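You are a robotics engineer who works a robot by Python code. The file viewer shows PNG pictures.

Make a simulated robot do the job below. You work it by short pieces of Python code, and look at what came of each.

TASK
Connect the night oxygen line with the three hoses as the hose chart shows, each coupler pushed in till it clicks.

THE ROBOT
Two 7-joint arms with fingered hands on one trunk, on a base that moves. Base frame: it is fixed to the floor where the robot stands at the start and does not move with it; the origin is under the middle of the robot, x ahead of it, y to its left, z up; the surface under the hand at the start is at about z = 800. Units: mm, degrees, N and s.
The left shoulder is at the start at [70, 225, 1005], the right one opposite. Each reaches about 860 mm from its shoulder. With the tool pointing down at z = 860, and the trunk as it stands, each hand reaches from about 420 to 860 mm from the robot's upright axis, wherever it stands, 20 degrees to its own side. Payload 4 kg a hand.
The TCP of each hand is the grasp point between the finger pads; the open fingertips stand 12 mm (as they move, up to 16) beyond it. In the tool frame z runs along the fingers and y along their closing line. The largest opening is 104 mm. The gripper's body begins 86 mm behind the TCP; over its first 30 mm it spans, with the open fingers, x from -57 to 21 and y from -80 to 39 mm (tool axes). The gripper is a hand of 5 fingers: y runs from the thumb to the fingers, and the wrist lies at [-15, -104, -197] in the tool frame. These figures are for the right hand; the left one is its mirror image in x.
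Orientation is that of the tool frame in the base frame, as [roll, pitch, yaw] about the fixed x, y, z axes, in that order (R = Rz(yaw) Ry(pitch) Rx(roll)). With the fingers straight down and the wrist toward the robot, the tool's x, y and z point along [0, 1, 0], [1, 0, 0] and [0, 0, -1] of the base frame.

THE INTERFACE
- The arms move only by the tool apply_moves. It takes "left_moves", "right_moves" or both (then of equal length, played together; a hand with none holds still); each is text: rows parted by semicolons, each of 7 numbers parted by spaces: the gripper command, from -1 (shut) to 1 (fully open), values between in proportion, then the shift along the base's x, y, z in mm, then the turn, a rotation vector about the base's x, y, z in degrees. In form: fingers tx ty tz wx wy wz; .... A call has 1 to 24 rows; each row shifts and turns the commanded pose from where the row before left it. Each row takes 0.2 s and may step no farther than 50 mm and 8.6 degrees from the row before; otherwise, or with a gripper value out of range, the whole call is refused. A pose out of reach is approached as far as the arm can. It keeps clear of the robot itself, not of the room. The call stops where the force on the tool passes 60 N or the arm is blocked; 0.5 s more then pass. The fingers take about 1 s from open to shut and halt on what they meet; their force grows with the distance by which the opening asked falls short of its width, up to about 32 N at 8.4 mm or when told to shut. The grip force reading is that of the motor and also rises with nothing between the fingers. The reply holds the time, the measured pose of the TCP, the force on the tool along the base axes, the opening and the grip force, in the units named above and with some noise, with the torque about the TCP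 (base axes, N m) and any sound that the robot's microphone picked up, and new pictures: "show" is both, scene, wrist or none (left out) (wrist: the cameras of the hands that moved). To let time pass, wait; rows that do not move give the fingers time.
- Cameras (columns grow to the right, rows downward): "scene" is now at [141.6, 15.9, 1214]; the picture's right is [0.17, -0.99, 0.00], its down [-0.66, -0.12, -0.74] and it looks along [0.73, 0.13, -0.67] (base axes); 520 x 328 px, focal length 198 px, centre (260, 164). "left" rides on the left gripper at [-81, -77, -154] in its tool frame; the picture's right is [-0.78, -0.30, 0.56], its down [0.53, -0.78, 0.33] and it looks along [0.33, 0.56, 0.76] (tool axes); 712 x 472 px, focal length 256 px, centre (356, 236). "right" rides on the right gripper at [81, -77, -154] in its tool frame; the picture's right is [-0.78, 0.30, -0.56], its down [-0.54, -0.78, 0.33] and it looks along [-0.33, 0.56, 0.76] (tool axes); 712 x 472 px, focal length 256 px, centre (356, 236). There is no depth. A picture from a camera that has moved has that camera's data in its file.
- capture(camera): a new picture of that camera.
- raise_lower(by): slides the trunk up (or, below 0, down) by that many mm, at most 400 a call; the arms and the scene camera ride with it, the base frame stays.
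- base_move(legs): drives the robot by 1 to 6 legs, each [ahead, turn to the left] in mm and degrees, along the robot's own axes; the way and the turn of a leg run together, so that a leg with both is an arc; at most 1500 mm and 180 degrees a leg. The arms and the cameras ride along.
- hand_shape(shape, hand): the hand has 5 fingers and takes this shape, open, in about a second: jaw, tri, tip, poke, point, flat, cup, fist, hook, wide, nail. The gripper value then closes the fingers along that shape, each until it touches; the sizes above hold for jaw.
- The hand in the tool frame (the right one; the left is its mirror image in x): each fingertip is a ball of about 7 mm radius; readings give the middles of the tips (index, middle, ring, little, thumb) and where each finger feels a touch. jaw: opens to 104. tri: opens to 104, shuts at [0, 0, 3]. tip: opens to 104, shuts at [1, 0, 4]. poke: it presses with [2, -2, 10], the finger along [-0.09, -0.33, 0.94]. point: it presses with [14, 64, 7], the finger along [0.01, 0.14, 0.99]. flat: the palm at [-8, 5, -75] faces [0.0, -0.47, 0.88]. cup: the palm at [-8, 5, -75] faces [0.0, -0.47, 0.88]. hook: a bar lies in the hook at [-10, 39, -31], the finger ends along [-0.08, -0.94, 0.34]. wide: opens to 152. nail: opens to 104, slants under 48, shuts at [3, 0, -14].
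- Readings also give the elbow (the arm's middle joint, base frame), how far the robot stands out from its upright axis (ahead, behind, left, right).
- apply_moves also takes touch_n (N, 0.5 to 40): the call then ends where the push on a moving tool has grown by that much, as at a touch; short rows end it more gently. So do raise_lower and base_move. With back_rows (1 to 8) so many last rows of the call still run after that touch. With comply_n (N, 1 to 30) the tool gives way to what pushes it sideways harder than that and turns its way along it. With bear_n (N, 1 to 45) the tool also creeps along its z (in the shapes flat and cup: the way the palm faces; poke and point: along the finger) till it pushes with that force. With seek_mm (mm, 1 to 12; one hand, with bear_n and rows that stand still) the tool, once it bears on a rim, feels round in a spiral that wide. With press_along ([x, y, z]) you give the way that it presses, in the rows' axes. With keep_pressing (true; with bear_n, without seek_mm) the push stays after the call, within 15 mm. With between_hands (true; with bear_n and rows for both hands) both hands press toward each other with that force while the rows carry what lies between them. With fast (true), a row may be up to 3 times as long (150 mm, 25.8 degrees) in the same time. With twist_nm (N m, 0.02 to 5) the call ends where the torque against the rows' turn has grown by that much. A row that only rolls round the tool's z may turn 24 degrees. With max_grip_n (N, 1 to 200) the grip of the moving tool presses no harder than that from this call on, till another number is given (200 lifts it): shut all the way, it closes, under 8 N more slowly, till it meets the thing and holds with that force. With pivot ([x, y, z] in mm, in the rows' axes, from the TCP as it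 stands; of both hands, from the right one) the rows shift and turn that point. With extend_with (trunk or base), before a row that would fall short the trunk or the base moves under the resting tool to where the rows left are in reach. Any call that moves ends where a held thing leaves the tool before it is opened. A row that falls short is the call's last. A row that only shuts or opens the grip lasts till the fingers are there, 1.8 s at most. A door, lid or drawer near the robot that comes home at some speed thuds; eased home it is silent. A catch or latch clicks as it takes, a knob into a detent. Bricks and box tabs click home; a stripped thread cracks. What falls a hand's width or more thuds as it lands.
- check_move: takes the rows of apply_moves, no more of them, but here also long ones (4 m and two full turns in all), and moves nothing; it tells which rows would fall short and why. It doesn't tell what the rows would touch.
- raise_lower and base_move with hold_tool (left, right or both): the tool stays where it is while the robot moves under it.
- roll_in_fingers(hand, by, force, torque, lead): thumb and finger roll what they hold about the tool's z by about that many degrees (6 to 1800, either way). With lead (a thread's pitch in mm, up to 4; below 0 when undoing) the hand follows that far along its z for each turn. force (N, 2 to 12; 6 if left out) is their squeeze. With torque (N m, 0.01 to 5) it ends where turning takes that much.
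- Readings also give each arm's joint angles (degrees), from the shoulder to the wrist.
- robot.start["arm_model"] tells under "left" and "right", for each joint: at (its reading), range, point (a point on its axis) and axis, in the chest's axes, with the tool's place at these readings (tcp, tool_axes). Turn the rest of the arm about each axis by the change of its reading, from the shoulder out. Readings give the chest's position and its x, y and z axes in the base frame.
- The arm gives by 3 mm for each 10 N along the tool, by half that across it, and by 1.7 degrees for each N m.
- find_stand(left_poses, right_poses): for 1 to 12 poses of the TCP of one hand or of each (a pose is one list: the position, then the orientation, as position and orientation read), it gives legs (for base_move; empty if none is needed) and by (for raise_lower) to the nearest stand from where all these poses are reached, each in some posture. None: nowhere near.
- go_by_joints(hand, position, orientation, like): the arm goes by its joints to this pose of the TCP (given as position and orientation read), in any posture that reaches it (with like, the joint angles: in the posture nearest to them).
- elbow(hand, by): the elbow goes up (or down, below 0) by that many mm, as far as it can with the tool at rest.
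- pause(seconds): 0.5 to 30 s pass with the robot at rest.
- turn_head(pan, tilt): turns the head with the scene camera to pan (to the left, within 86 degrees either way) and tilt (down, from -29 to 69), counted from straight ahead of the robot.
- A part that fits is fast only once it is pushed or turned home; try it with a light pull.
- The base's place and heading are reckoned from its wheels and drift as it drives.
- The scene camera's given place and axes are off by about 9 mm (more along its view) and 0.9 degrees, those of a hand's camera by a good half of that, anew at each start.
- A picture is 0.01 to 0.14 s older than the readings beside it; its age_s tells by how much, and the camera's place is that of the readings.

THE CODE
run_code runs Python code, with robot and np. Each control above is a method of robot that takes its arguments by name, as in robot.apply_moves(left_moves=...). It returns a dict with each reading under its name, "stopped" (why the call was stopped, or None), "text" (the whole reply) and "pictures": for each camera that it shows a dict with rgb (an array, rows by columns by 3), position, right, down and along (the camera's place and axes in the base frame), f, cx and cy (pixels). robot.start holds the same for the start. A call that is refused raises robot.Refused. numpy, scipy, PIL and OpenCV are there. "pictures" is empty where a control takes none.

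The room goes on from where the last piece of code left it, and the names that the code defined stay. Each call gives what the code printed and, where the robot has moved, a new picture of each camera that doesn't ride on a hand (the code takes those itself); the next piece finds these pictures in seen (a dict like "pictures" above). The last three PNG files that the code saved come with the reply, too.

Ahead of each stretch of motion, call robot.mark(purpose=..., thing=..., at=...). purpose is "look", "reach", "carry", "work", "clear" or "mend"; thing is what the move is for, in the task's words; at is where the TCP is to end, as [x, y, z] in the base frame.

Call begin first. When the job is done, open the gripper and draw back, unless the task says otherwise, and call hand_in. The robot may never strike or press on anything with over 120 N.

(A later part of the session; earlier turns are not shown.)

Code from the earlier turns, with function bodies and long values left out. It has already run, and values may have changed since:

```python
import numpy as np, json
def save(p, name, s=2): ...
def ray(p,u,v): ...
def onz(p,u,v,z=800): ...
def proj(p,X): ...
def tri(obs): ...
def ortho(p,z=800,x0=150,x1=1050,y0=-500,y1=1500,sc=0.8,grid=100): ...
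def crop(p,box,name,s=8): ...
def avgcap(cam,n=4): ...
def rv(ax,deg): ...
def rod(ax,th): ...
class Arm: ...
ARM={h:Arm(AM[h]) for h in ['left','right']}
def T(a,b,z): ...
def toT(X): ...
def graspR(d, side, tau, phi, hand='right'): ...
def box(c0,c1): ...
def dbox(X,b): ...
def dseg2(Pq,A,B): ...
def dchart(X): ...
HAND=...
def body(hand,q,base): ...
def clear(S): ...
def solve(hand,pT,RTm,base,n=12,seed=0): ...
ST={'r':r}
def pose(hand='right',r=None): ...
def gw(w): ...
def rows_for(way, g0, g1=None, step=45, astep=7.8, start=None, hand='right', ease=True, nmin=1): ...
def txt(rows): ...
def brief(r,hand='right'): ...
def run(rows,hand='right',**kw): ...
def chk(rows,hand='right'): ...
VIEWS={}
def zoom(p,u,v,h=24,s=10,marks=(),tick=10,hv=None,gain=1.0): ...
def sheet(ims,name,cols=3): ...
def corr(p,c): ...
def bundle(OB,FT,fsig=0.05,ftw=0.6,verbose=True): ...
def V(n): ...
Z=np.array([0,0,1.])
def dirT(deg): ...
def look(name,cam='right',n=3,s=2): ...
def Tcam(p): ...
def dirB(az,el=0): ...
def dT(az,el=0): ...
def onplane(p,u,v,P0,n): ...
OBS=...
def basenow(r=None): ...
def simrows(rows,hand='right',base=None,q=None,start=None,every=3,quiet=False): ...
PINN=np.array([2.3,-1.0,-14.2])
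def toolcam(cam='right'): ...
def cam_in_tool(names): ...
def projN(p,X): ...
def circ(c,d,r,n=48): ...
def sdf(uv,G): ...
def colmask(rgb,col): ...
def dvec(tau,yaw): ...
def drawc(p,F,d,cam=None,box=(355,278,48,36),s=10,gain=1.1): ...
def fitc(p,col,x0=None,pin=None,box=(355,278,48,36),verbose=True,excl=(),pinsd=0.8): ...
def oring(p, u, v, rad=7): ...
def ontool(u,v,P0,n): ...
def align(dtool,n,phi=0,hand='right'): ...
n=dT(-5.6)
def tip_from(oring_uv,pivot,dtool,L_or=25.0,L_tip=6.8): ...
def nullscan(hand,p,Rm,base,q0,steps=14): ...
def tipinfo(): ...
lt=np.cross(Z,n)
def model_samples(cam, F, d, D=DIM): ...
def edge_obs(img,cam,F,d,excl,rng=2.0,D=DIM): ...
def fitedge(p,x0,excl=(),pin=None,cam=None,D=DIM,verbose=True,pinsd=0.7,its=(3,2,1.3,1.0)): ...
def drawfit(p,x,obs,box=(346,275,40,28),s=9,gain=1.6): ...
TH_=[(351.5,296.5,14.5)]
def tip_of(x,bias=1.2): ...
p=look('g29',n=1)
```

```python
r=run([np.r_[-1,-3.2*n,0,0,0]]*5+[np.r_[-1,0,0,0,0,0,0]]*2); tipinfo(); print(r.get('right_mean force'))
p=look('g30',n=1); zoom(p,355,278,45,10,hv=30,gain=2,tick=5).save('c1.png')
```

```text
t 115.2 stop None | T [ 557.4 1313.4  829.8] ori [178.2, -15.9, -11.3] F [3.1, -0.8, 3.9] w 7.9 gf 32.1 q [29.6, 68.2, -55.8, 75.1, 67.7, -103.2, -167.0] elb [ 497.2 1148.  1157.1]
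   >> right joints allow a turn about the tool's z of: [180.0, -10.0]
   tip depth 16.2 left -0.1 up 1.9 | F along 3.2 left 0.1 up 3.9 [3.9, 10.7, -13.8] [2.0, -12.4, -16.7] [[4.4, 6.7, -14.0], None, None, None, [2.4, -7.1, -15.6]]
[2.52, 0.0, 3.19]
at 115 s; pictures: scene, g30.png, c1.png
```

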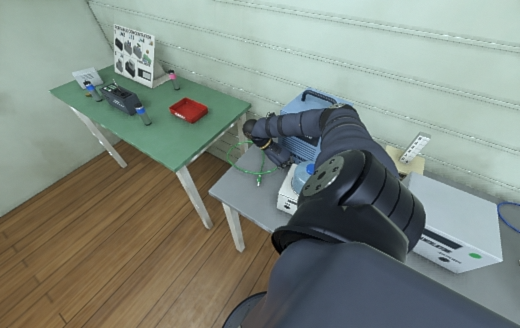

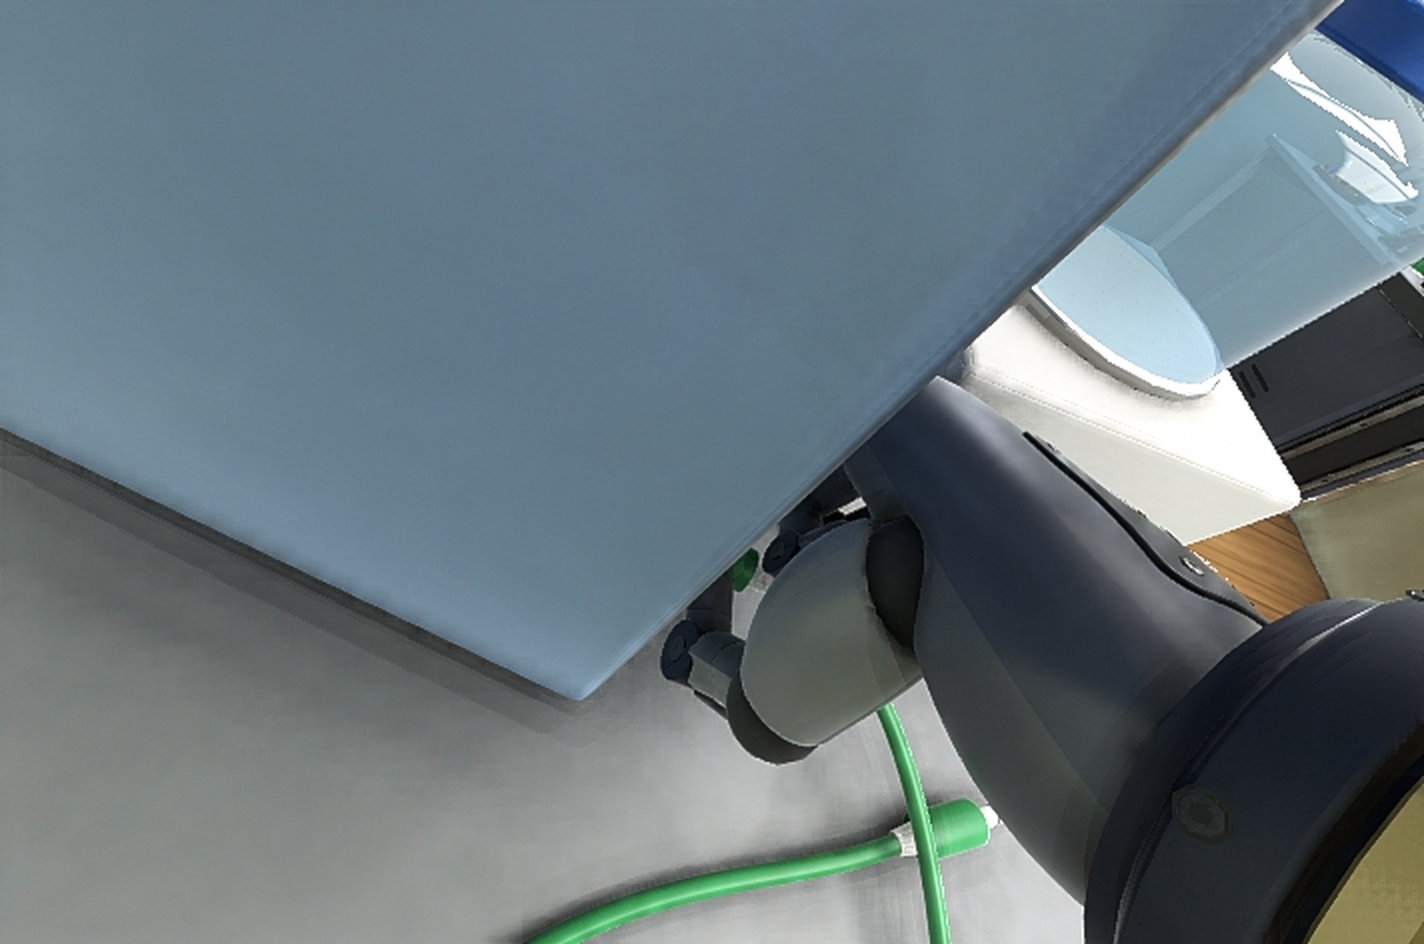

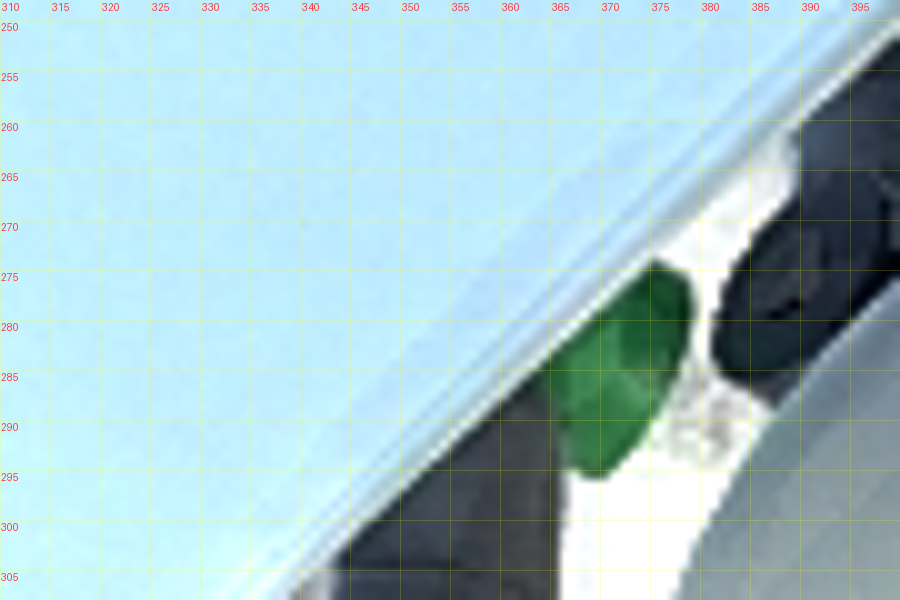

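```python
g=Tcam(V('g30')); print('GB tip',onz(g,999/2,815/2,808),'rear',onz(g,893/2,842/2,808))
p0,R0=pose()
robot.mark(purpose="clear", thing="green hose coupler", at=list(T(455,1370,900)))
rows=[np.r_[gw(22),1.0*n+1.0*Z,0,0,0],np.r_[gw(22),0,0,0,0,0,0]]
way=[(p0-5*n+20*Z,R0),(p0-30*n+12*lt+55*Z,graspR(dT(-10),1,16,-2)),(T(465,1365,915),graspR(dT(-55),1,15,0))]
rows+=rows_for(way,gw(22),gw(26),step=22,start=(p0+n+Z,R0))
chk(rows); simrows(rows,every=3)
```

```text
GB tip [ 413.4 1351.   808. ] rear [ 459.4 1371.1  808. ]
12 rows: every row is in reach
right fingertips at the last pose, as now bent (base frame): [[684.0, 1260.0, 927.0], [684.0, 1287.0, 967.0], [679.0, 1303.0, 969.0], [675.0, 1316.0, 972.0], [703.0, 1270.0, 929.0]]
2 [ 555.2 1313.5  842.2] q [  30.   70.  -55.   77.   68. -105. -166.] err 0.000 elb [ 499. 1149. 1165.] conc 8
5 [ 523.4 1331.4  888.8] q [  35.   69.  -51.   78.   76. -114. -155.] err 0.000 elb [ 497. 1160. 1168.] conc 17
8 [ 491.3 1350.2  908.6] q [  40.   67.  -52.   73.   89. -115. -135.] err 0.000 elb [ 492. 1176. 1170.] conc 11
11 [ 465. 1365.  915.] q [  39.   66.  -48.   71.   98. -111. -118.] err 0.000 elb [ 491. 1176. 1168.] conc 11
worst (7, 'conc', 0)
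at 115 s; pictures: scene
```

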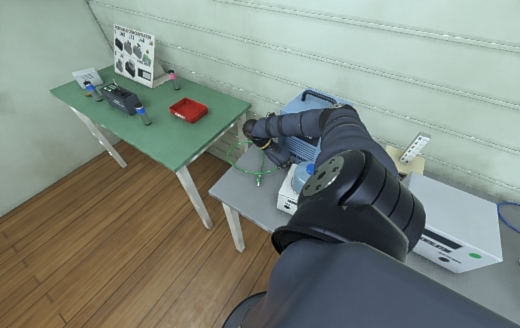

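```python
RB=graspR(dT(-159),1,11,0)
rows=[np.r_[gw(22),1.0*n+1.0*Z,0,0,0],np.r_[gw(22),0,0,0,0,0,0]]
way=[(p0-5*n+20*Z,R0),(p0-35*n+12*lt+55*Z,graspR(dT(-6),1,16,-2))]
rows+=rows_for(way,gw(22),gw(24),step=22,start=(p0+n+Z,R0),ease=False)
way2=[(T(440,1345,895),graspR(dT(-40),1,14,0)),(T(400,1352,895),graspR(dT(-100),1,11,0)),(T(425,1358,875),RB)]
rows+=rows_for(way2,gw(24),gw(26),start=way[-1],ease=False,astep=8.3)
chk(rows); q,e=simrows(rows,every=3)
simrows(rows_for([(T(438,1361,793),RB)],gw(26),start=e),q=q,start=e);
```

```text
25 rows: every row is in reach
right fingertips at the last pose, as now bent (base frame): [[640.0, 1273.0, 891.0], [665.0, 1269.0, 933.0], [681.0, 1272.0, 936.0], [694.0, 1275.0, 940.0], [649.0, 1253.0, 893.0]]
2 [ 553.5 1313.8  847.2] q [  30.   70.  -55.   78.   69. -105. -166.] err 0.000 elb [ 500. 1148. 1167.] conc 9
5 [ 523.7 1328.8  884.8] q [  34.   70.  -53.   82.   72. -113. -159.] err 0.000 elb [ 499. 1156. 1171.] conc 22
8 [ 456.4 1341.9  893.7] q [  33.   66.  -46.   81.   87. -114. -133.] err 0.000 elb [ 490. 1167. 1155.] conc 28
11 [ 425.2 1347.5  895. ] q [  29.   67.  -41.   81.   98. -106. -113.] err 0.000 elb [ 494. 1155. 1156.] conc 36
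14 [ 406.4 1350.5  895. ] q [ 20.  72. -36.  84. 109. -91. -97.] err 0.000 elb [ 506. 1128. 1173.] conc 40
17 [ 400.  1352.1  894.9] q [  8.  82. -32.  90. 123. -69. -85.] err 0.000 elb [ 521. 1099. 1216.] conc 23
20 [ 404.4 1353.8  889.8] q [ -3.  92. -36.  96. 140. -44. -79.] err 0.000 elb [ 527. 1090. 1274.] conc 13
23 [ 418.  1356.7  879.1] q [ -3.  98. -46. 101. 161. -22. -80.] err 0.000 elb [ 525. 1089. 1306.] conc 15
24 [ 425. 1358.  875.] q [  5.  98. -55. 103. 164. -16. -78.] err 0.000 elb [ 526. 1082. 1305.] conc 18
worst (7, 'conc', 0)
1 [ 438. 1361.  793.] q [  4.  85. -56.  89. 160. -18. -82.] err 0.000 elb [ 524. 1089. 1227.] conc 3
worst (3, 'conc', 1)
at 115 s; pictures: scene
```

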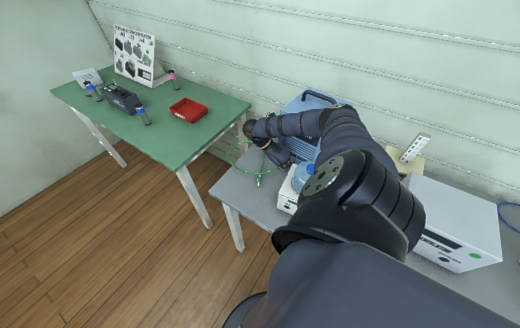

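```python
rows=[np.r_[gw(22),1.0*n+1.0*Z,0,0,0],np.r_[gw(22),0,0,0,0,0,0]]
way=[(p0-5*n+20*Z,R0),(p0-45*n+12*lt+45*Z,graspR(dT(-6),1,16,-2))]
rows+=rows_for(way,gw(22),gw(24),step=22,start=(p0+n+Z,R0),ease=False)
r=run(rows)
if not r['stopped']:
    r=robot.raise_lower(by=110); ST['r']=r; brief(r)
look('g31',n=2)
way2=[(T(430,1345,940),graspR(dT(-42),1,14,0)),(T(398,1352,905),graspR(dT(-100),1,11,0)),(T(425,1358,875),RB)]
rows=rows_for(way2,gw(24),gw(26),astep=8.2)
chk(rows); q,e=simrows(rows,every=3)
simrows(rows_for([(T(438,1361,793),RB)],gw(26),start=e),q=q,start=e);
```

```text
t 116.9 stop None | T [ 511.2 1330.   873.4] ori [178.0, -16.1, -15.1] F [-1.3, 0.8, 0.3] w 23.9 gf 0.0 q [34.1, 68.3, -54.9, 82.7, 72.7, -111.4, -156.7] elb [ 496.6 1159.5 1168.7]
   >> right joints allow a turn about the tool's z of: [190.0, -20.0]
t 118.7 stop None | T [ 511.  1330.7  981.6] ori [178.0, -15.9, -15.2] F [0.9, 0.2, -0.2] w 23.9 gf 0.0 q [36.3, 69.2, -58.0, 83.1, 74.1, -110.7, -156.4] elb [ 497.6 1162.  1282.3]
20 rows: every row is in reach
right fingertips at the last pose, as now bent (base frame): [[651.0, 1281.0, 891.0], [673.0, 1262.0, 921.0], [690.0, 1262.0, 926.0], [703.0, 1264.0, 930.0], [658.0, 1243.0, 892.0]]
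2 [ 456.3 1340.2  955.7] q [  35.   63.  -54.   77.   83. -108. -138.] err 0.000 elb [ 481. 1177. 1252.] conc 60
5 [ 422.7 1346.5  933.8] q [  30.   61.  -49.   73.   93. -100. -121.] err 0.000 elb [ 477. 1172. 1239.] conc 51
8 [ 405.5 1350.   918.8] q [  23.   63.  -44.   72.  103.  -88. -106.] err 0.000 elb [ 484. 1150. 1238.] conc 61
11 [ 398.  1351.9  905.9] q [ 12.  68. -39.  76. 113. -71. -94.] err 0.000 elb [ 496. 1119. 1250.] conc 34
14 [ 401.7 1353.4  893. ] q [  0.  72. -35.  80. 123. -51. -83.] err 0.000 elb [ 507. 1092. 1268.] conc 15
17 [ 414.5 1356.1  880.9] q [-11.  76. -32.  85. 134. -30. -73.] err 0.000 elb [ 514. 1074. 1287.] conc 14
19 [ 425. 1358.  875.] q [-16.  77. -31.  87. 139. -19. -68.] err 0.000 elb [ 516. 1068. 1294.] conc 18
worst (13, 'conc', 15)
1 [ 438. 1361.  793.] q [ -6.  61. -33.  67. 133. -28. -76.] err 0.000 elb [ 479. 1072. 1208.] conc 5
worst (5, 'conc', 1)
at 119 s; pictures: scene, g31.png
```

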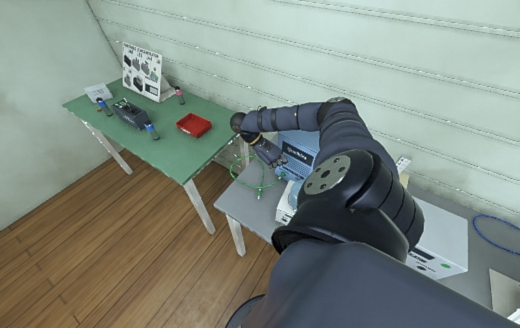

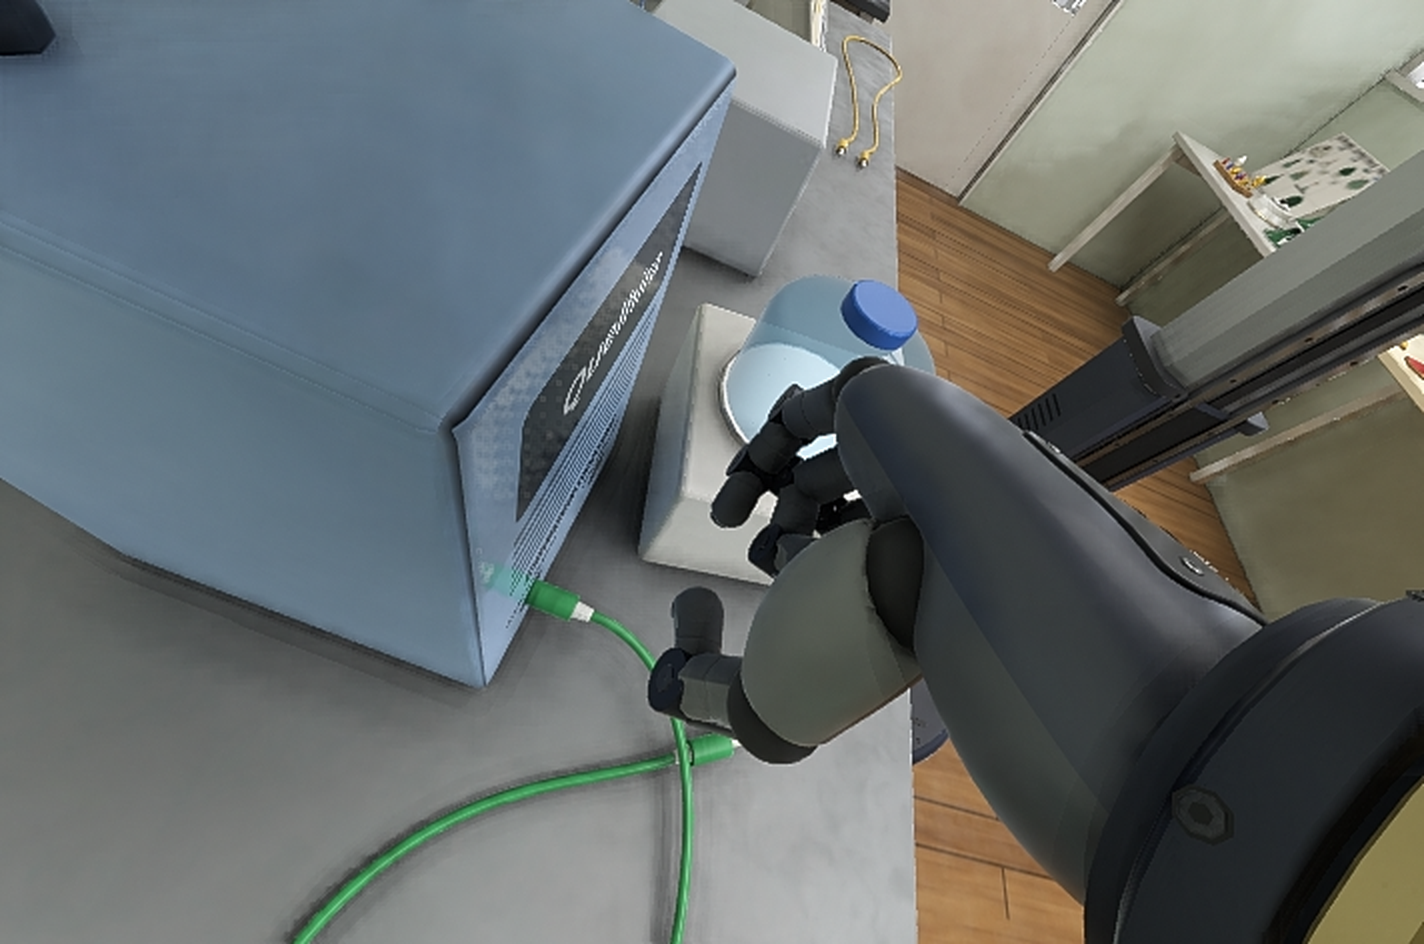

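```python
way2=[(T(425,1345,940),graspR(dT(-42),1,14,0)),(T(388,1352,905),graspR(dT(-100),1,11,0)),(T(412,1358,870),RB)]
rows=rows_for(way2,gw(24),gw(26),astep=8.2)
robot.mark(purpose="reach", thing="green hose coupler", at=list(T(438,1361,793)))
r=run(rows)
p=look('g32',n=2)
ortho(Tcam(V('g32')),807.5,380,520,1290,1440,7,10).save('c1.png')
e=pose(); simrows(rows_for([(T(438,1361,793),RB)],gw(26)),every=1);
```

```text
t 123.1 stop None | T [ 411.6 1356.5  872. ] ori [-179.9, -11.2, -169.0] F [0.1, 1.7, 0.8] w 26.0 gf 0.1 q [-9.3, 77.5, -39.8, 88.2, 142.1, -16.3, -69.7] elb [ 516.  1078.1 1297.1]
   >> right joints allow a turn about the tool's z of: [10.0, -140.0]
0 [ 424.8 1358.7  832.5] q [ -6.  70. -40.  78. 139. -21. -73.] err 0.000 elb [ 503. 1074. 1255.] conc 18
1 [ 438. 1361.  793.] q [ -3.  61. -39.  66. 138. -27. -79.] err 0.000 elb [ 483. 1079. 1215.] conc 5
worst (5, 'conc', 1)
at 123 s; pictures: scene, g32.png, c1.png
```

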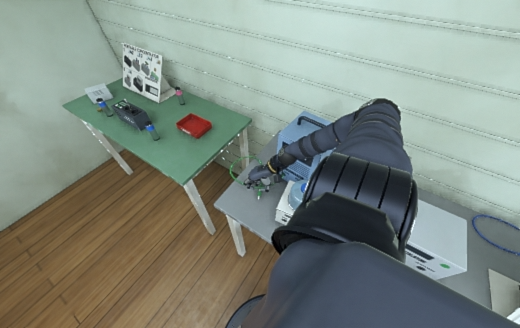

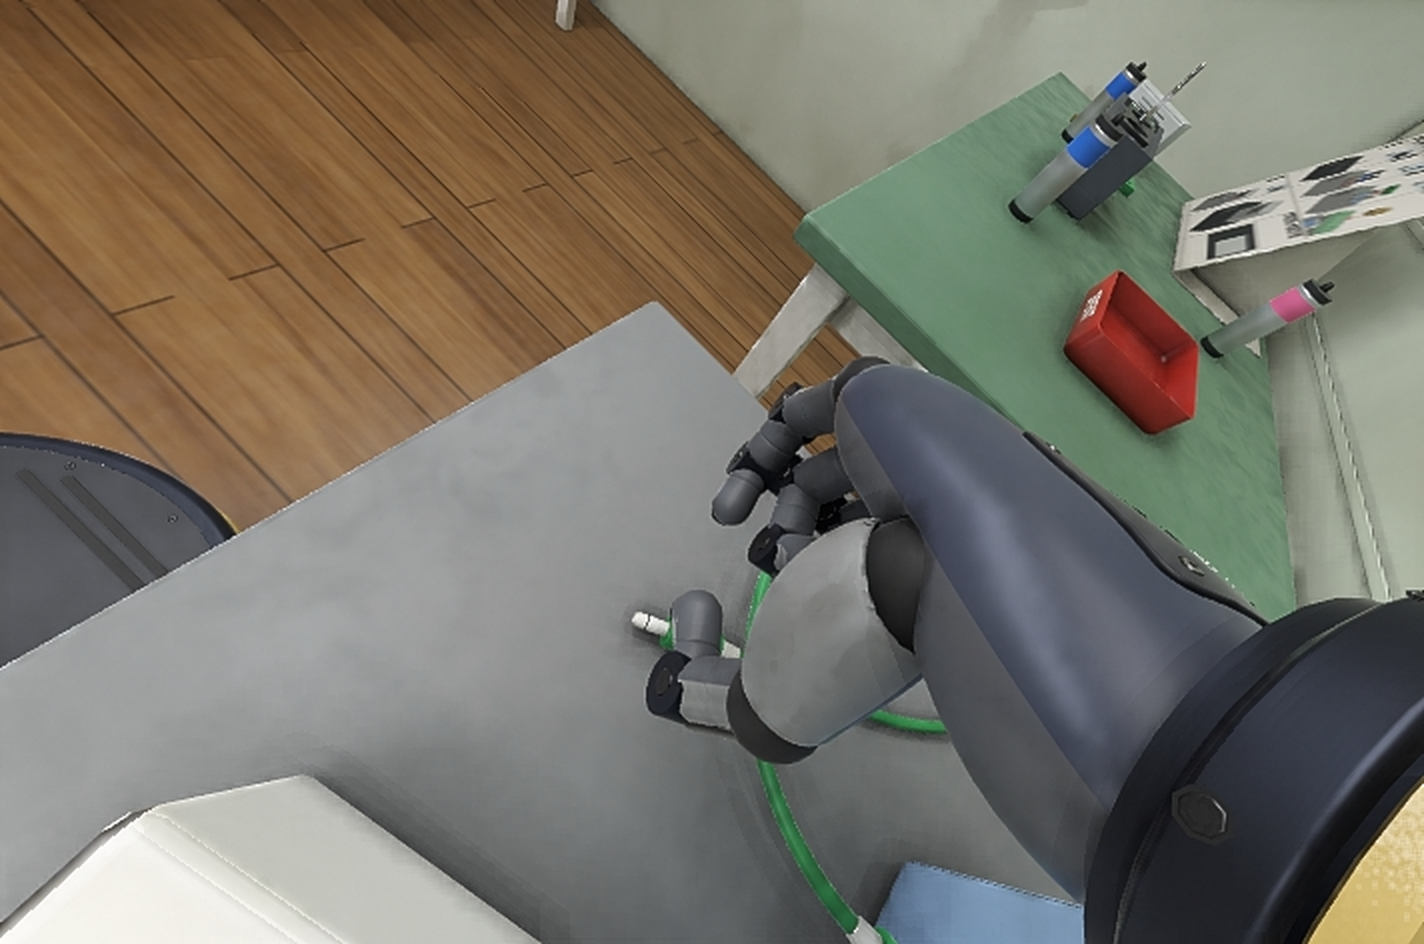

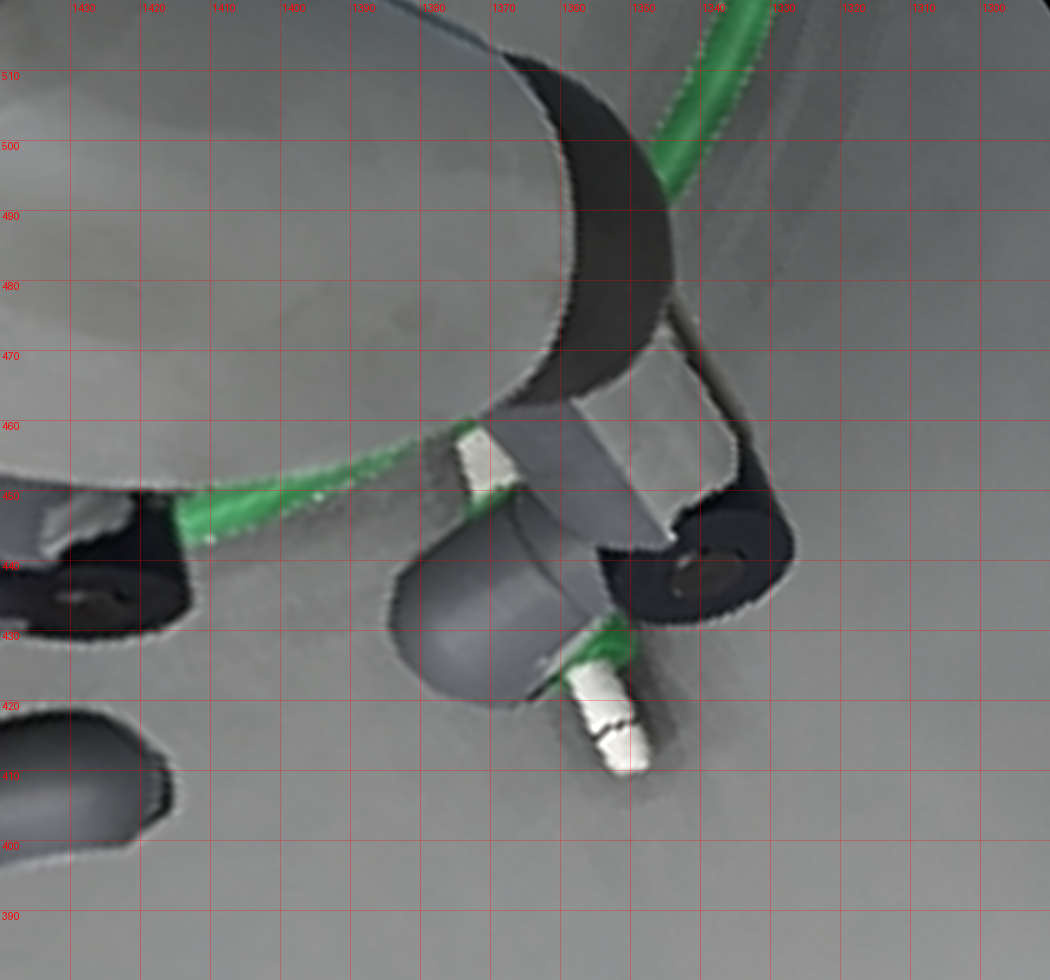

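```python
OBS['conc']=box([566,1152,800],[772,1360,1062])
def body(hand,q,base):
    a,b,hd,zc=base; Rb=rv([0,0,1],hd); o=np.array([a,b,zc])
    x,Rm,pts,axs=ARM[hand].fk(q); pts=pts@Rb.T+o; x=Rb@x+o; Rm=Rb@Rm
    Hh=HAND.copy()
    if hand=='left': Hh[:,0]*=-1
    S=[np.r_[pts[1]+(pts[3]-pts[1])*t,50] for t in np.linspace(0,1,9)]+[np.r_[pts[3]+(pts[5]-pts[3])*t,46-7*t] for t in np.linspace(0,1,11)]
    S+=[np.r_[x+Rm@h[:3],h[3]] for h in Hh]
    return np.array(S),pts
RB=graspR(dT(-157.5),1,10,0)
tgt=T(438.7,1362.9,807.3)-RB@PINN
for t in nullscan('right',tgt,RB,basenow(),ST['r']['right_joint angles'],8)[::2]:
    S=t[4]; d=dbox(S[:,:3],OBS['conc'])-S[:,3]
    print(round(t[0]),np.round(t[1]),np.round(t[2]),{k:round(v) for k,v in clear(S).items() if v<60},np.argmin(d))
```

```text
-32 [  31.   68.  -94.   66.  196.  -23. -117.] [ 495. 1144. 1259.] {'hum': 23, 'bottle': 32, 'cap': 57, 'conc': 4} 19
-17 [  21.   68.  -80.   66.  181.  -23. -108.] [ 495. 1128. 1251.] {'hum': 23, 'bottle': 31, 'cap': 54, 'conc': 4} 19
-3 [ 13.  66. -66.  66. 167. -23. -98.] [ 493. 1113. 1241.] {'hum': 23, 'bottle': 29, 'cap': 50, 'conc': 4} 19
12 [  5.  64. -52.  66. 152. -24. -88.] [ 489. 1097. 1229.] {'hum': 23, 'bottle': 27, 'cap': 44, 'conc': 4} 19
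28 [ -2.  61. -39.  66. 136. -27. -79.] [ 482. 1080. 1214.] {'hum': 23, 'bottle': 24, 'cap': 37, 'conc': 4} 19
43 [ -8.  56. -25.  66. 121. -32. -72.] [ 469. 1063. 1194.] {'hum': 23, 'bottle': 19, 'cap': 29, 'conc': 4} 19
54 [-12.  50. -10.  66. 106. -39. -66.] [ 449. 1047. 1168.] {'hum': 23, 'bottle': 13, 'cap': 18, 'conc': 4} 19
54 [-12.  41.   4.  66.  91. -48. -65.] [ 418. 1037. 1138.] {'hum': 23, 'bottle': 7, 'cap': 5, 'conc': 4} 19
55 [-10.  32.  18.  66.  77. -58. -66.] [ 380. 1040. 1108.] {'hum': 23, 'bottle': 2, 'cap': -7, 'conc': 4} 19
at 123 s; pictures: none, as the robot has not moved
```

```python
RB=graspR(dT(-158.5),1,4,0)
tgt=T(438.9,1363,807.3)-RB@PINN
rows=rows_for([(tgt+[0,0,32],RB),(tgt+[0,0,5],RB)],gw(26),step=22)
simrows(rows,every=2)
r=run(rows)
if not r['stopped']:
    r=run(rows_for([(tgt+[0,0,-5],RB)],gw(26),step=2,ease=False),touch_n=3.0)
print(r['right_fingertips'], r.get('right_touch'))
pp,RR=pose(); print([toT(pp+RR@np.array(f)) for f in r['right_fingertips']])
p=look('g33',n=1)
ortho(Tcam(V('g33')),807.5,390,500,1310,1420,9,10).save('c1.png')
```

```text
1 [ 433.4 1362.6  846.8] q [ -7.  73. -41.  82. 138. -16. -72.] err 0.000 elb [ 511. 1075. 1274.] conc 18
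3 [ 439.7 1364.4  809.4] q [ -5.  67. -41.  76. 135. -16. -76.] err 0.000 elb [ 497. 1075. 1240.] conc 22
4 [ 439.7 1364.4  798. ] q [ -4.  64. -41.  73. 135. -17. -77.] err 0.000 elb [ 491. 1075. 1229.] hum 20
worst (18, 'conc', 1)
t 124.5 stop None | T [ 441.  1364.2  798.9] ori [179.9, -3.6, -168.6] F [0.4, -0.3, -0.6] w 26.0 gf 0.0 q [-5.1, 64.7, -40.5, 73.0, 135.9, -16.3, -78.4] elb [ 491.1 1076.1 1228.5]
   >> right joints allow a turn about the tool's z of: [40.0, -130.0]
t 126.0 stop stopped in row 5 (right hand): the force on the tool changed by as much as was asked; the commanded pose now lies on the row's line, as far along as the tool got | T [ 440.9 1365.3  792.8] ori [180.0, -3.9, -168.6] F [-0.3, 0.0, -0.1] w 26.4 gf 0.3 q [-4.6, 63.7, -40.5, 71.8, 135.4, -17.0, -78.4] elb [ 487.1 1075.7 1222. ]
   >> right joints allow a turn about the tool's z of: [40.0, -120.0] | stopped in row 5 (right hand): the force on the tool changed by as much as was asked; the commanded pose now lies on the row's line, as far along as the tool got
[[3.2, 19.4, -14.4], [-8.9, -4.1, -46.9], [-24.9, -7.0, -54.7], [-37.3, -8.3, -62.7], [1.8, -21.6, -14.7]] None
[array([ 431.8, 1382.6,  807.4]), array([ 453.6, 1365.9,  839. ]), array([ 470.1, 1369.2,  845.7]), array([ 482.6, 1372.7,  852.8]), array([ 448.1, 1344.9,  807.6])]
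at 126 s; pictures: scene, g33.png, c1.png
```

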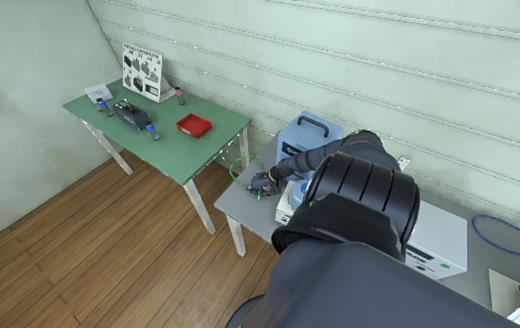

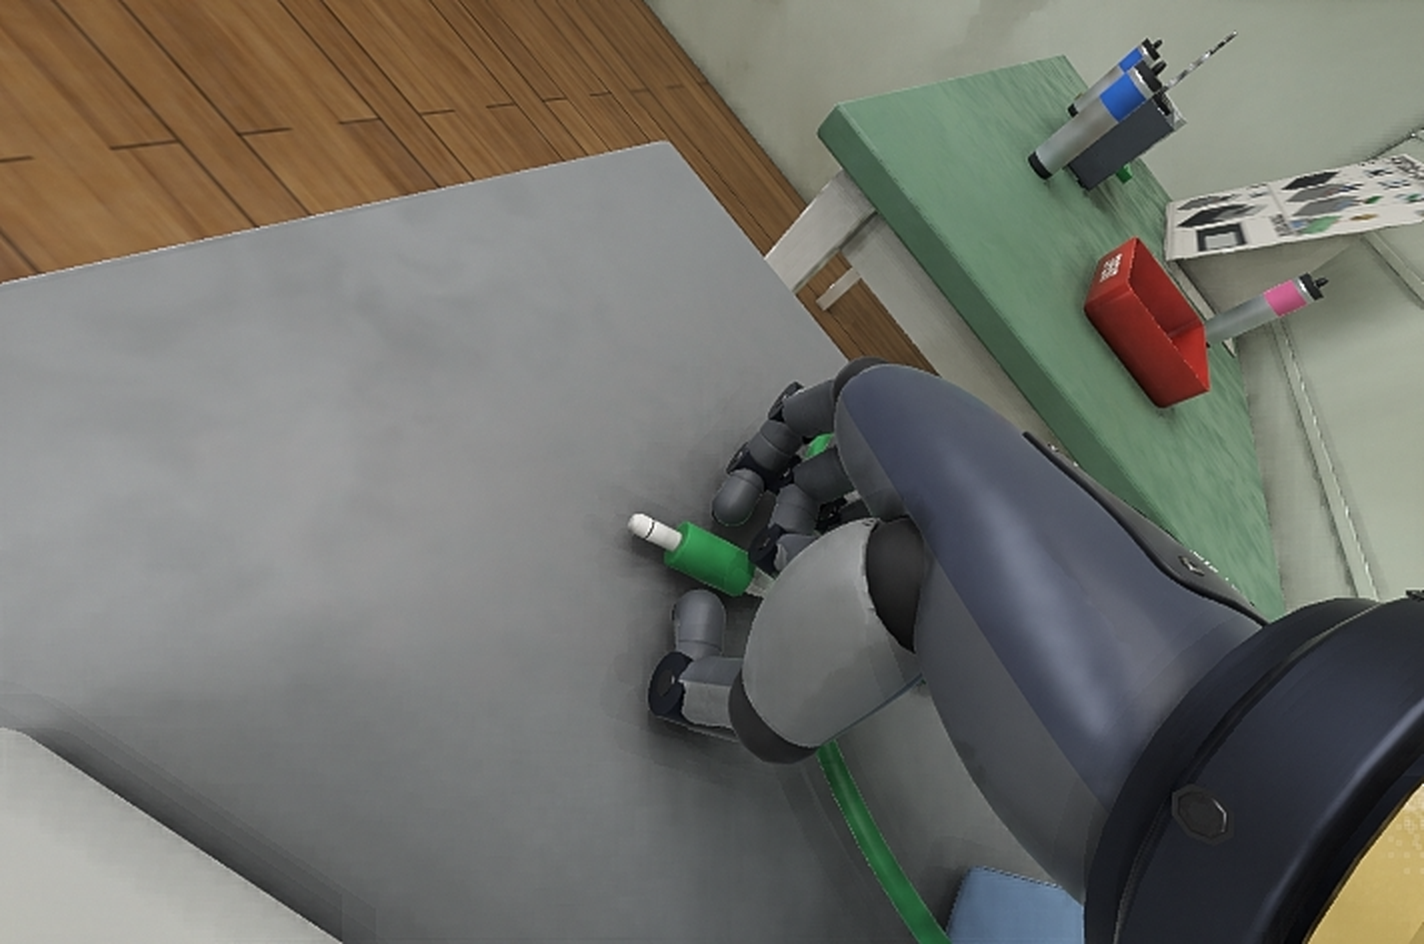

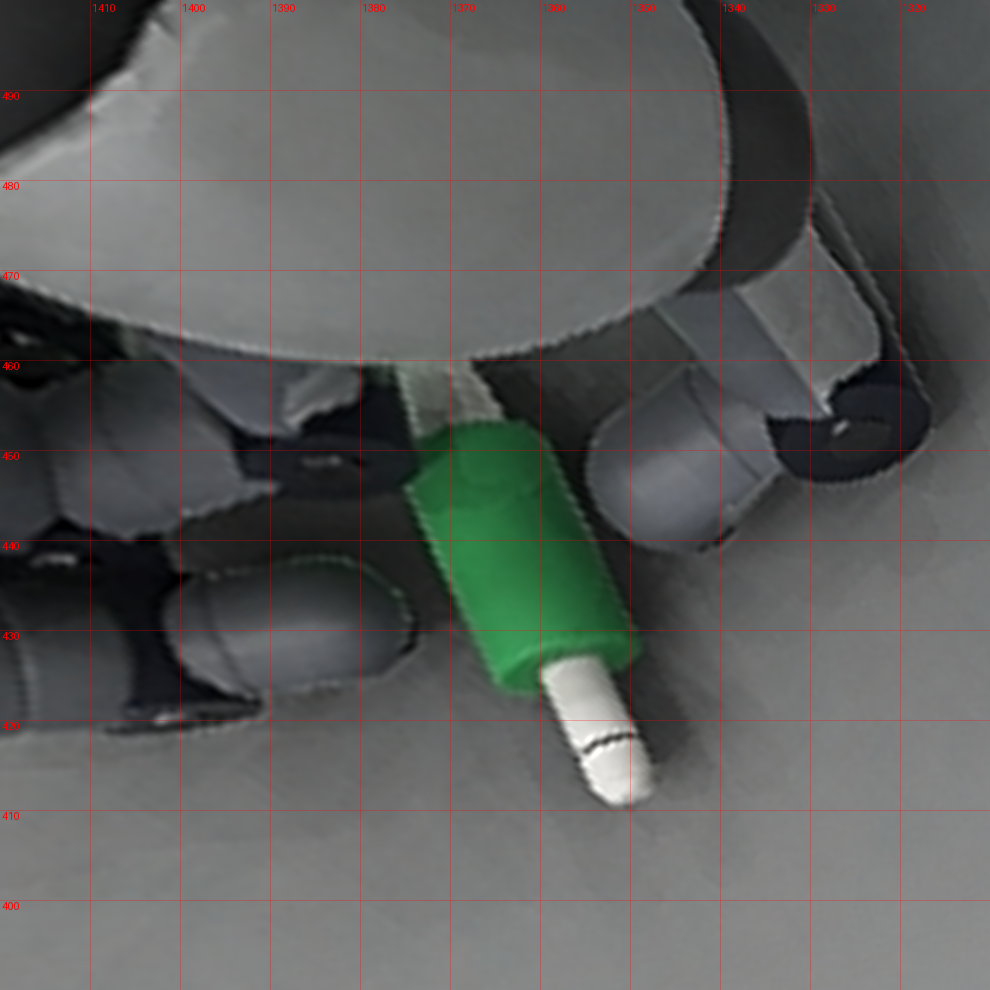

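```python
r=run([np.r_[-1,0,0,0,0,0,0]]*3,max_grip_n=7,bear_n=3,press_along=[0,0,-1])
print(r['right_fingertips'], r.get('right_touch'))
pp,RR=pose(); pc=pp+RR@PINN
R2_=graspR(dT(-160),1,17,0); tgt=pc+48*dT(-160)-R2_@PINN
robot.mark(purpose="carry", thing="green hose coupler", at=list(tgt))
if r['right_width']>5:
    r=run(rows_for([(tgt,R2_)],-1,step=10,astep=2.6,ease=False),bear_n=3,press_along=[0,0,-1])
print(r['right_fingertips'], r.get('right_touch'))
p=look('g34',n=2); x,obs=fitedge(p,[17,-1,-10,14,0],TH_); drawfit(p,x,obs,gain=1.2).save('c1.png')
```

```text
t 127.9 stop None | T [ 441.1 1365.5  792.8] ori [179.9, -3.9, -168.5] F [-0.7, 0.8, 1.5] w 10.2 gf 7.8 q [-4.7, 63.6, -40.1, 71.6, 135.4, -17.2, -78.6] elb [ 485.  1077.9 1224.5]
   >> right joints allow a turn about the tool's z of: [40.0, -120.0]
[[3.6, 11.1, -14.1], [-7.9, -4.1, -54.6], [-25.3, -6.9, -62.2], [-36.2, -8.0, -67.7], [2.2, -14.5, -14.4]] [[3.5, 8.7, -11.5], None, None, None, [2.9, -7.8, -15.2]]
t 129.5 stop None | T [ 393.6 1347.3  792.9] ori [-179.9, -16.9, -170.0] F [1.4, 0.2, 3.4] w 10.2 gf 7.3 q [-5.7, 61.4, -38.7, 71.2, 138.9, -25.9, -74.7] elb [ 481.4 1072.8 1213.9]
   >> right joints allow a turn about the tool's z of: [20.0, -70.0]
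[[3.6, 11.1, -14.1], [-8.5, -2.8, -59.0], [-25.7, -5.6, -66.2], [-36.9, -5.5, -71.9], [1.9, -12.9, -15.8]] [[1.7, 8.7, -13.0], None, None, None, [2.8, -8.2, -14.8]]
F [ 17.2  -1.8 -11.4] tau 13.4 yaw -4.2 tip [33.4 -3.  -7.5] n 67 rms 0.32 {'f': 0.08, 'r': -0.04, 'o': -0.12} axis@pinch [  3.5  -0.7 -14.6]
at 130 s; pictures: scene, g34.png, c1.png
```

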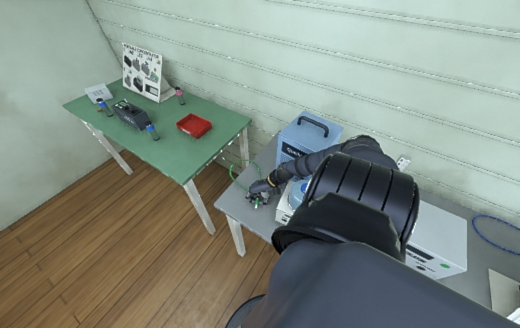

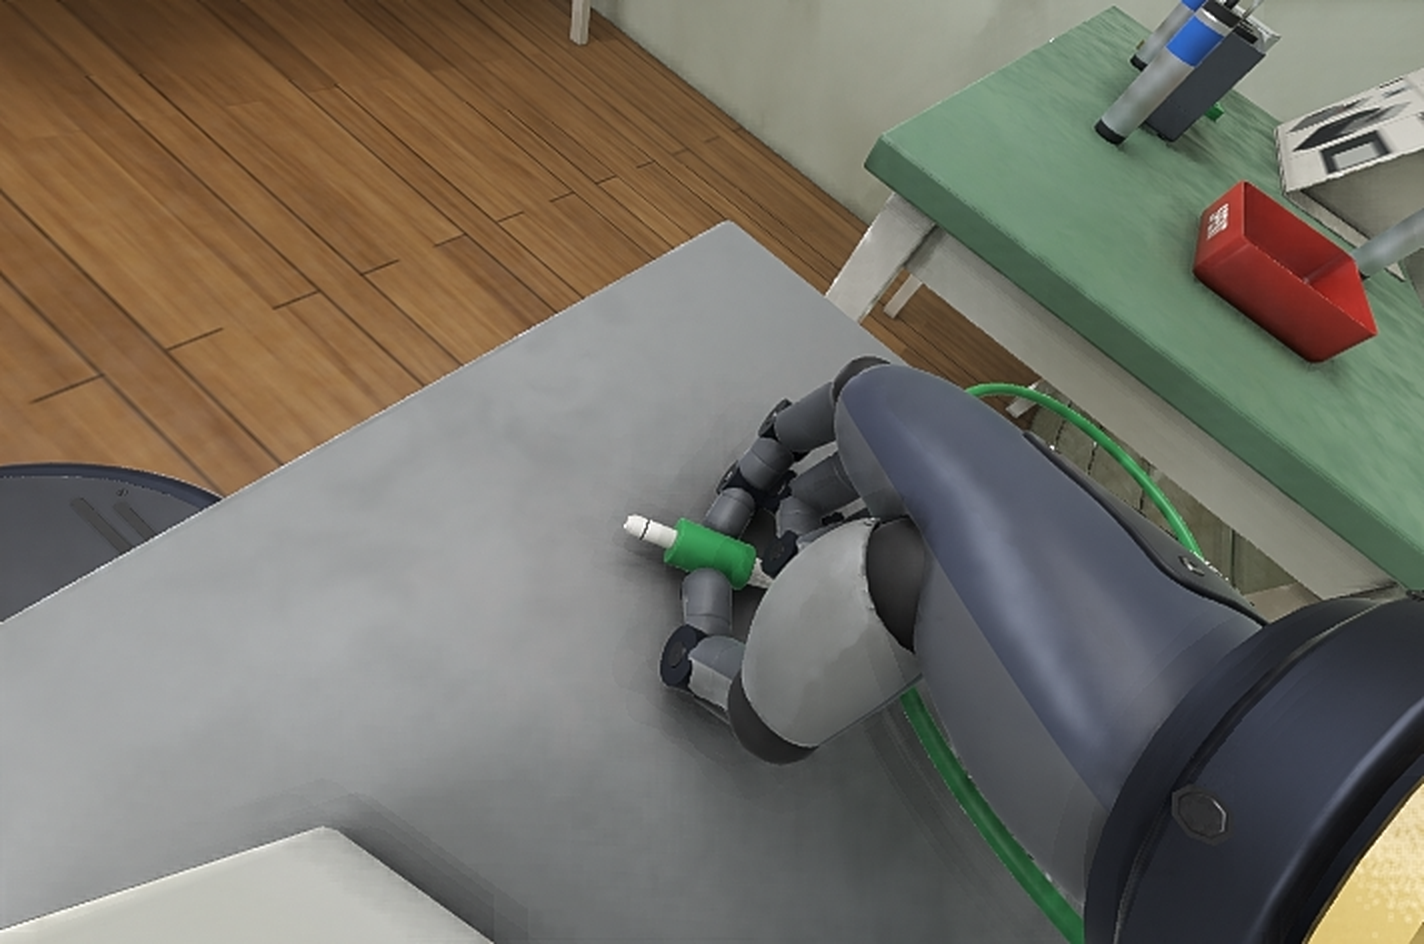

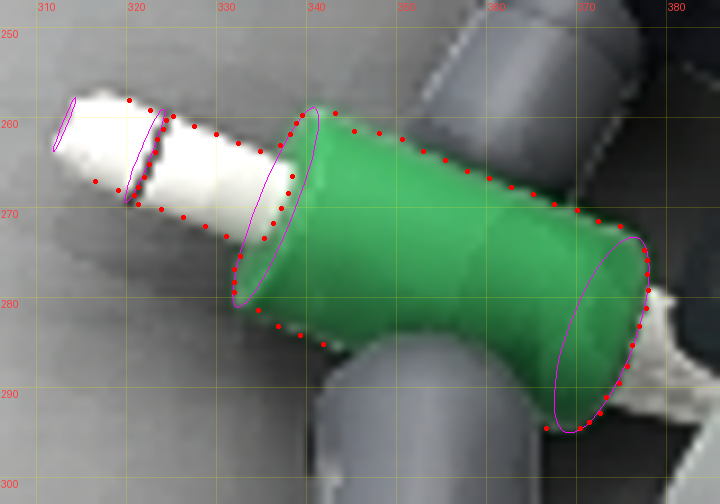

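```python
p=VIEWS['g34']
zoom(p,400,280,100,5,hv=115,gain=2.2).save('c1.png')
for nm,uv,xp in [('idxPIP',(388,205),5),('idxPIPout',(394,199),5),('idxDIP',(364,241),4),('idxMCP',(430,183),6),('thumbIP',(339,328),3),('thumbIPout',(338,343),3),('thumbMCP',(385,378),3),('midDIP',(391,276),-9)]:
    print(nm,ontool(*uv,[xp,0,0],[1,0,0]))
```

```text
idxPIP [  5.   56.7 -28.1]
idxPIPout [  5.   59.5 -33.7]
idxDIP [ 4.  31.8 -8.4]
idxMCP [  6.   49.7 -69.5]
thumbIP [  3.  -33.8 -12.8]
thumbIPout [  3.  -42.5 -17.3]
thumbMCP [  3.  -56.6 -62.2]
midDIP [ -9.    2.9 -33.4]
at 130 s; pictures: c1.png
```

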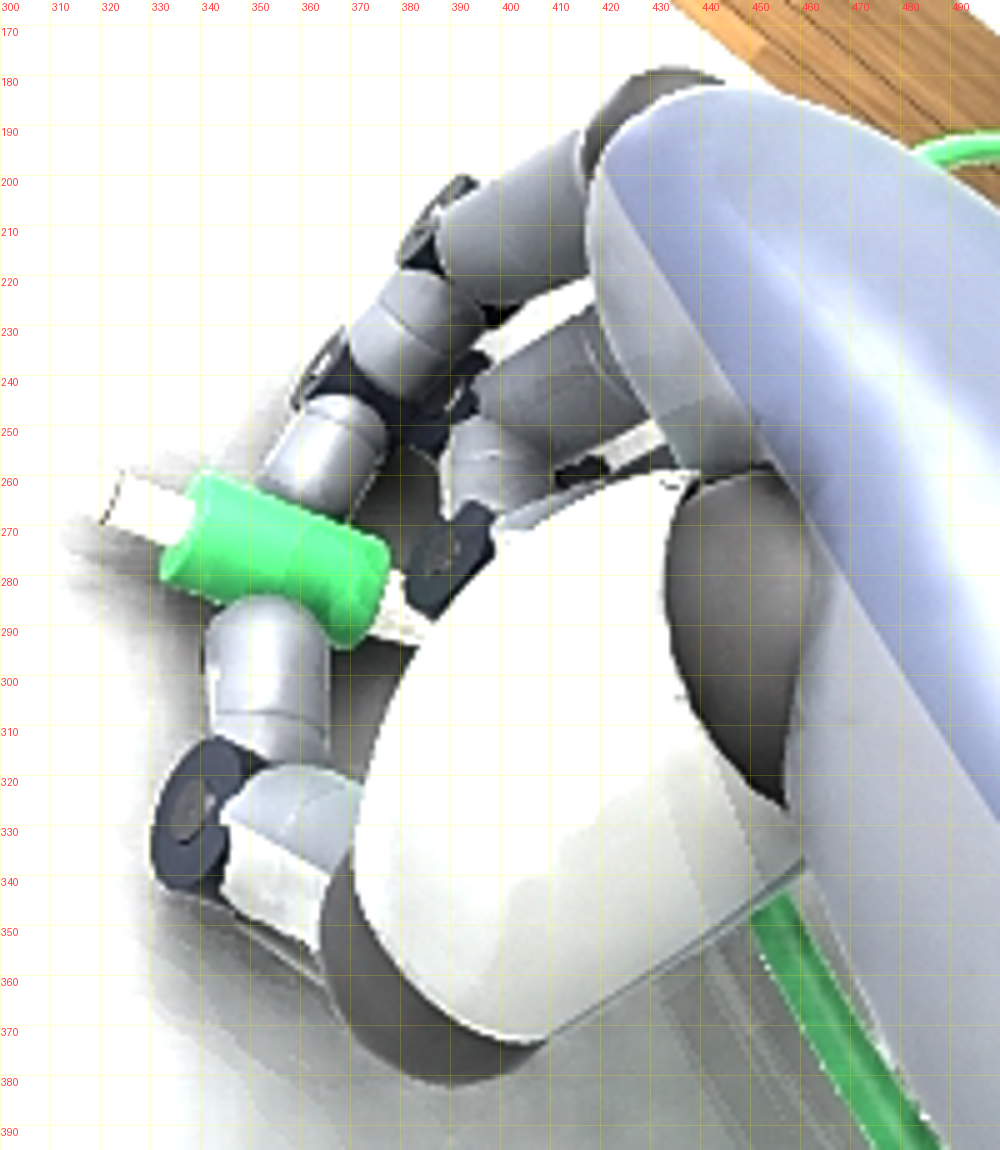

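```python
HAND=np.array([[86,-84,-163,24],[50,-85,-168,14],[-15,-50,-128,38],[-15,-75,-160,38],[-15,-15,-90,30],[3,-35,-72,20],[5,38,-68,12],[5,46,-32,9],[4,29,-14,8],[-12,32,-62,11],[-28,30,-64,11],[-45,22,-72,11],[-43,24,-42,9],[-28,32,-32,9],[-11,33,-30,9],[3,-34,-14,9]],float)
def tcp_for(pinT,Rm): return T(*pinT)-Rm@PINN
def W(pin,az,tau=14,phi=0,el=0):
    Rm=graspR(dT(az,el),1,tau,phi); return (tcp_for(pin,Rm),Rm)
way=[W((388,1345,850),-163),W((400,1350,950),130),W((450,1320,1060),55),W((555,1180,1140),5),W((575,1040,1100),-2),W((545,975,950),-2,14,-8)]
rows=[np.r_[-1,0,0,6,0,0,0]]; p0,R0=pose()
rows+=rows_for(way,-1,start=(p0+[0,0,6],R0),astep=8.2)
chk(rows); q,e=simrows(rows,every=4)
q,e=simrows(rows_for([W((648,941,850),-2.3,13,-22),W((678,939,842),-2.3,13,-22)],-1,start=e,step=25),q=q,start=e,every=2)
S,_=body('right',q,basenow()); print({k:round(v) for k,v in clear(S).items()})
```

```text
36 rows: every row is in reach
right fingertips at the last pose, as now bent (base frame): [[711.0, 1168.0, 1099.0], [686.0, 1172.0, 1139.0], [668.0, 1166.0, 1143.0], [656.0, 1161.0, 1145.0], [700.0, 1189.0, 1101.0]]
3 [ 387.2 1346.   864.5] q [-13.  78. -42.  96. 145.   1. -59.] err 0.000 elb [ 518. 1068. 1299.] bottle 38
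7 [ 392.8 1349.2  906.3] q [ -9.  85. -50. 112. 164.  32. -50.] err 0.000 elb [ 526. 1078. 1337.] bottle 51
11 [ 401.8 1351.6  943.6] q [  80.   84. -147.  122.  164.   59.  -18.] err 0.139 elb [ 525. 1114. 1359.] bottle 46
15 [ 417.4 1344.7  987.1] q [   4.  -23.   46.  128.  151.   74. -145.] err 0.000 elb [  83. 1098. 1076.] bottle 84
19 [ 441.9 1327.5 1031.2] q [  16.  -22.   46.  127.  126.   86. -124.] err 0.000 elb [  85. 1162. 1088.] conc 75
23 [ 493.9 1282.9 1085.9] q [  30.  -12.   53.  123.  109.  100. -114.] err 0.000 elb [ 140. 1237. 1106.] conc 59
27 [ 556.6 1177.  1125.6] q [  36.    5.   66.  118.  101.  108. -110.] err 0.000 elb [ 241. 1265. 1123.] conc 70
31 [ 576.3 1028.  1075.6] q [  25.    9.   89.  121.  115.  100. -115.] err 0.000 elb [ 267. 1205. 1091.] conc 85
35 [546.1 972.  935.9] q [ 16.  -5.  99. 110. 122.  81. -96.] err 0.000 elb [ 185. 1156. 1066.] vent 38
worst (13, 'bottle', 0)
1 [564.6 959.4 904.1] q [ 14.  -3.  99. 100. 119.  77. -90.] err 0.000 elb [ 201. 1144. 1062.] vent 22
3 [594.2 947.1 871.1] q [ 12.   3.  98.  86. 115.  74. -82.] err 0.000 elb [ 232. 1131. 1061.] cap 9
5 [628.2 938.3 846.9] q [  9.  10.  97.  70. 110.  73. -73.] err 0.000 elb [ 274. 1118. 1066.] bottle -9
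7 [666.4 933.1 831.6] q [  8.  19.  96.  54. 107.  72. -66.] err 0.000 elb [ 325. 1106. 1081.] bottle -6
8 [678.7 932.7 829.1] q [  7.  22.  96.  49. 106.  72. -64.] err 0.000 elb [ 341. 1103. 1087.] bottle -2
worst (-12, 'bottle', 6)
{'vent': 9, 'hum': 44, 'bottle': -2, 'cap': 7, 'conc': 9, 'handle': 94, 'flow': 3, 'tube': 65, 'wall': 139, 'chart': 438}
at 130 s; pictures: scene
```

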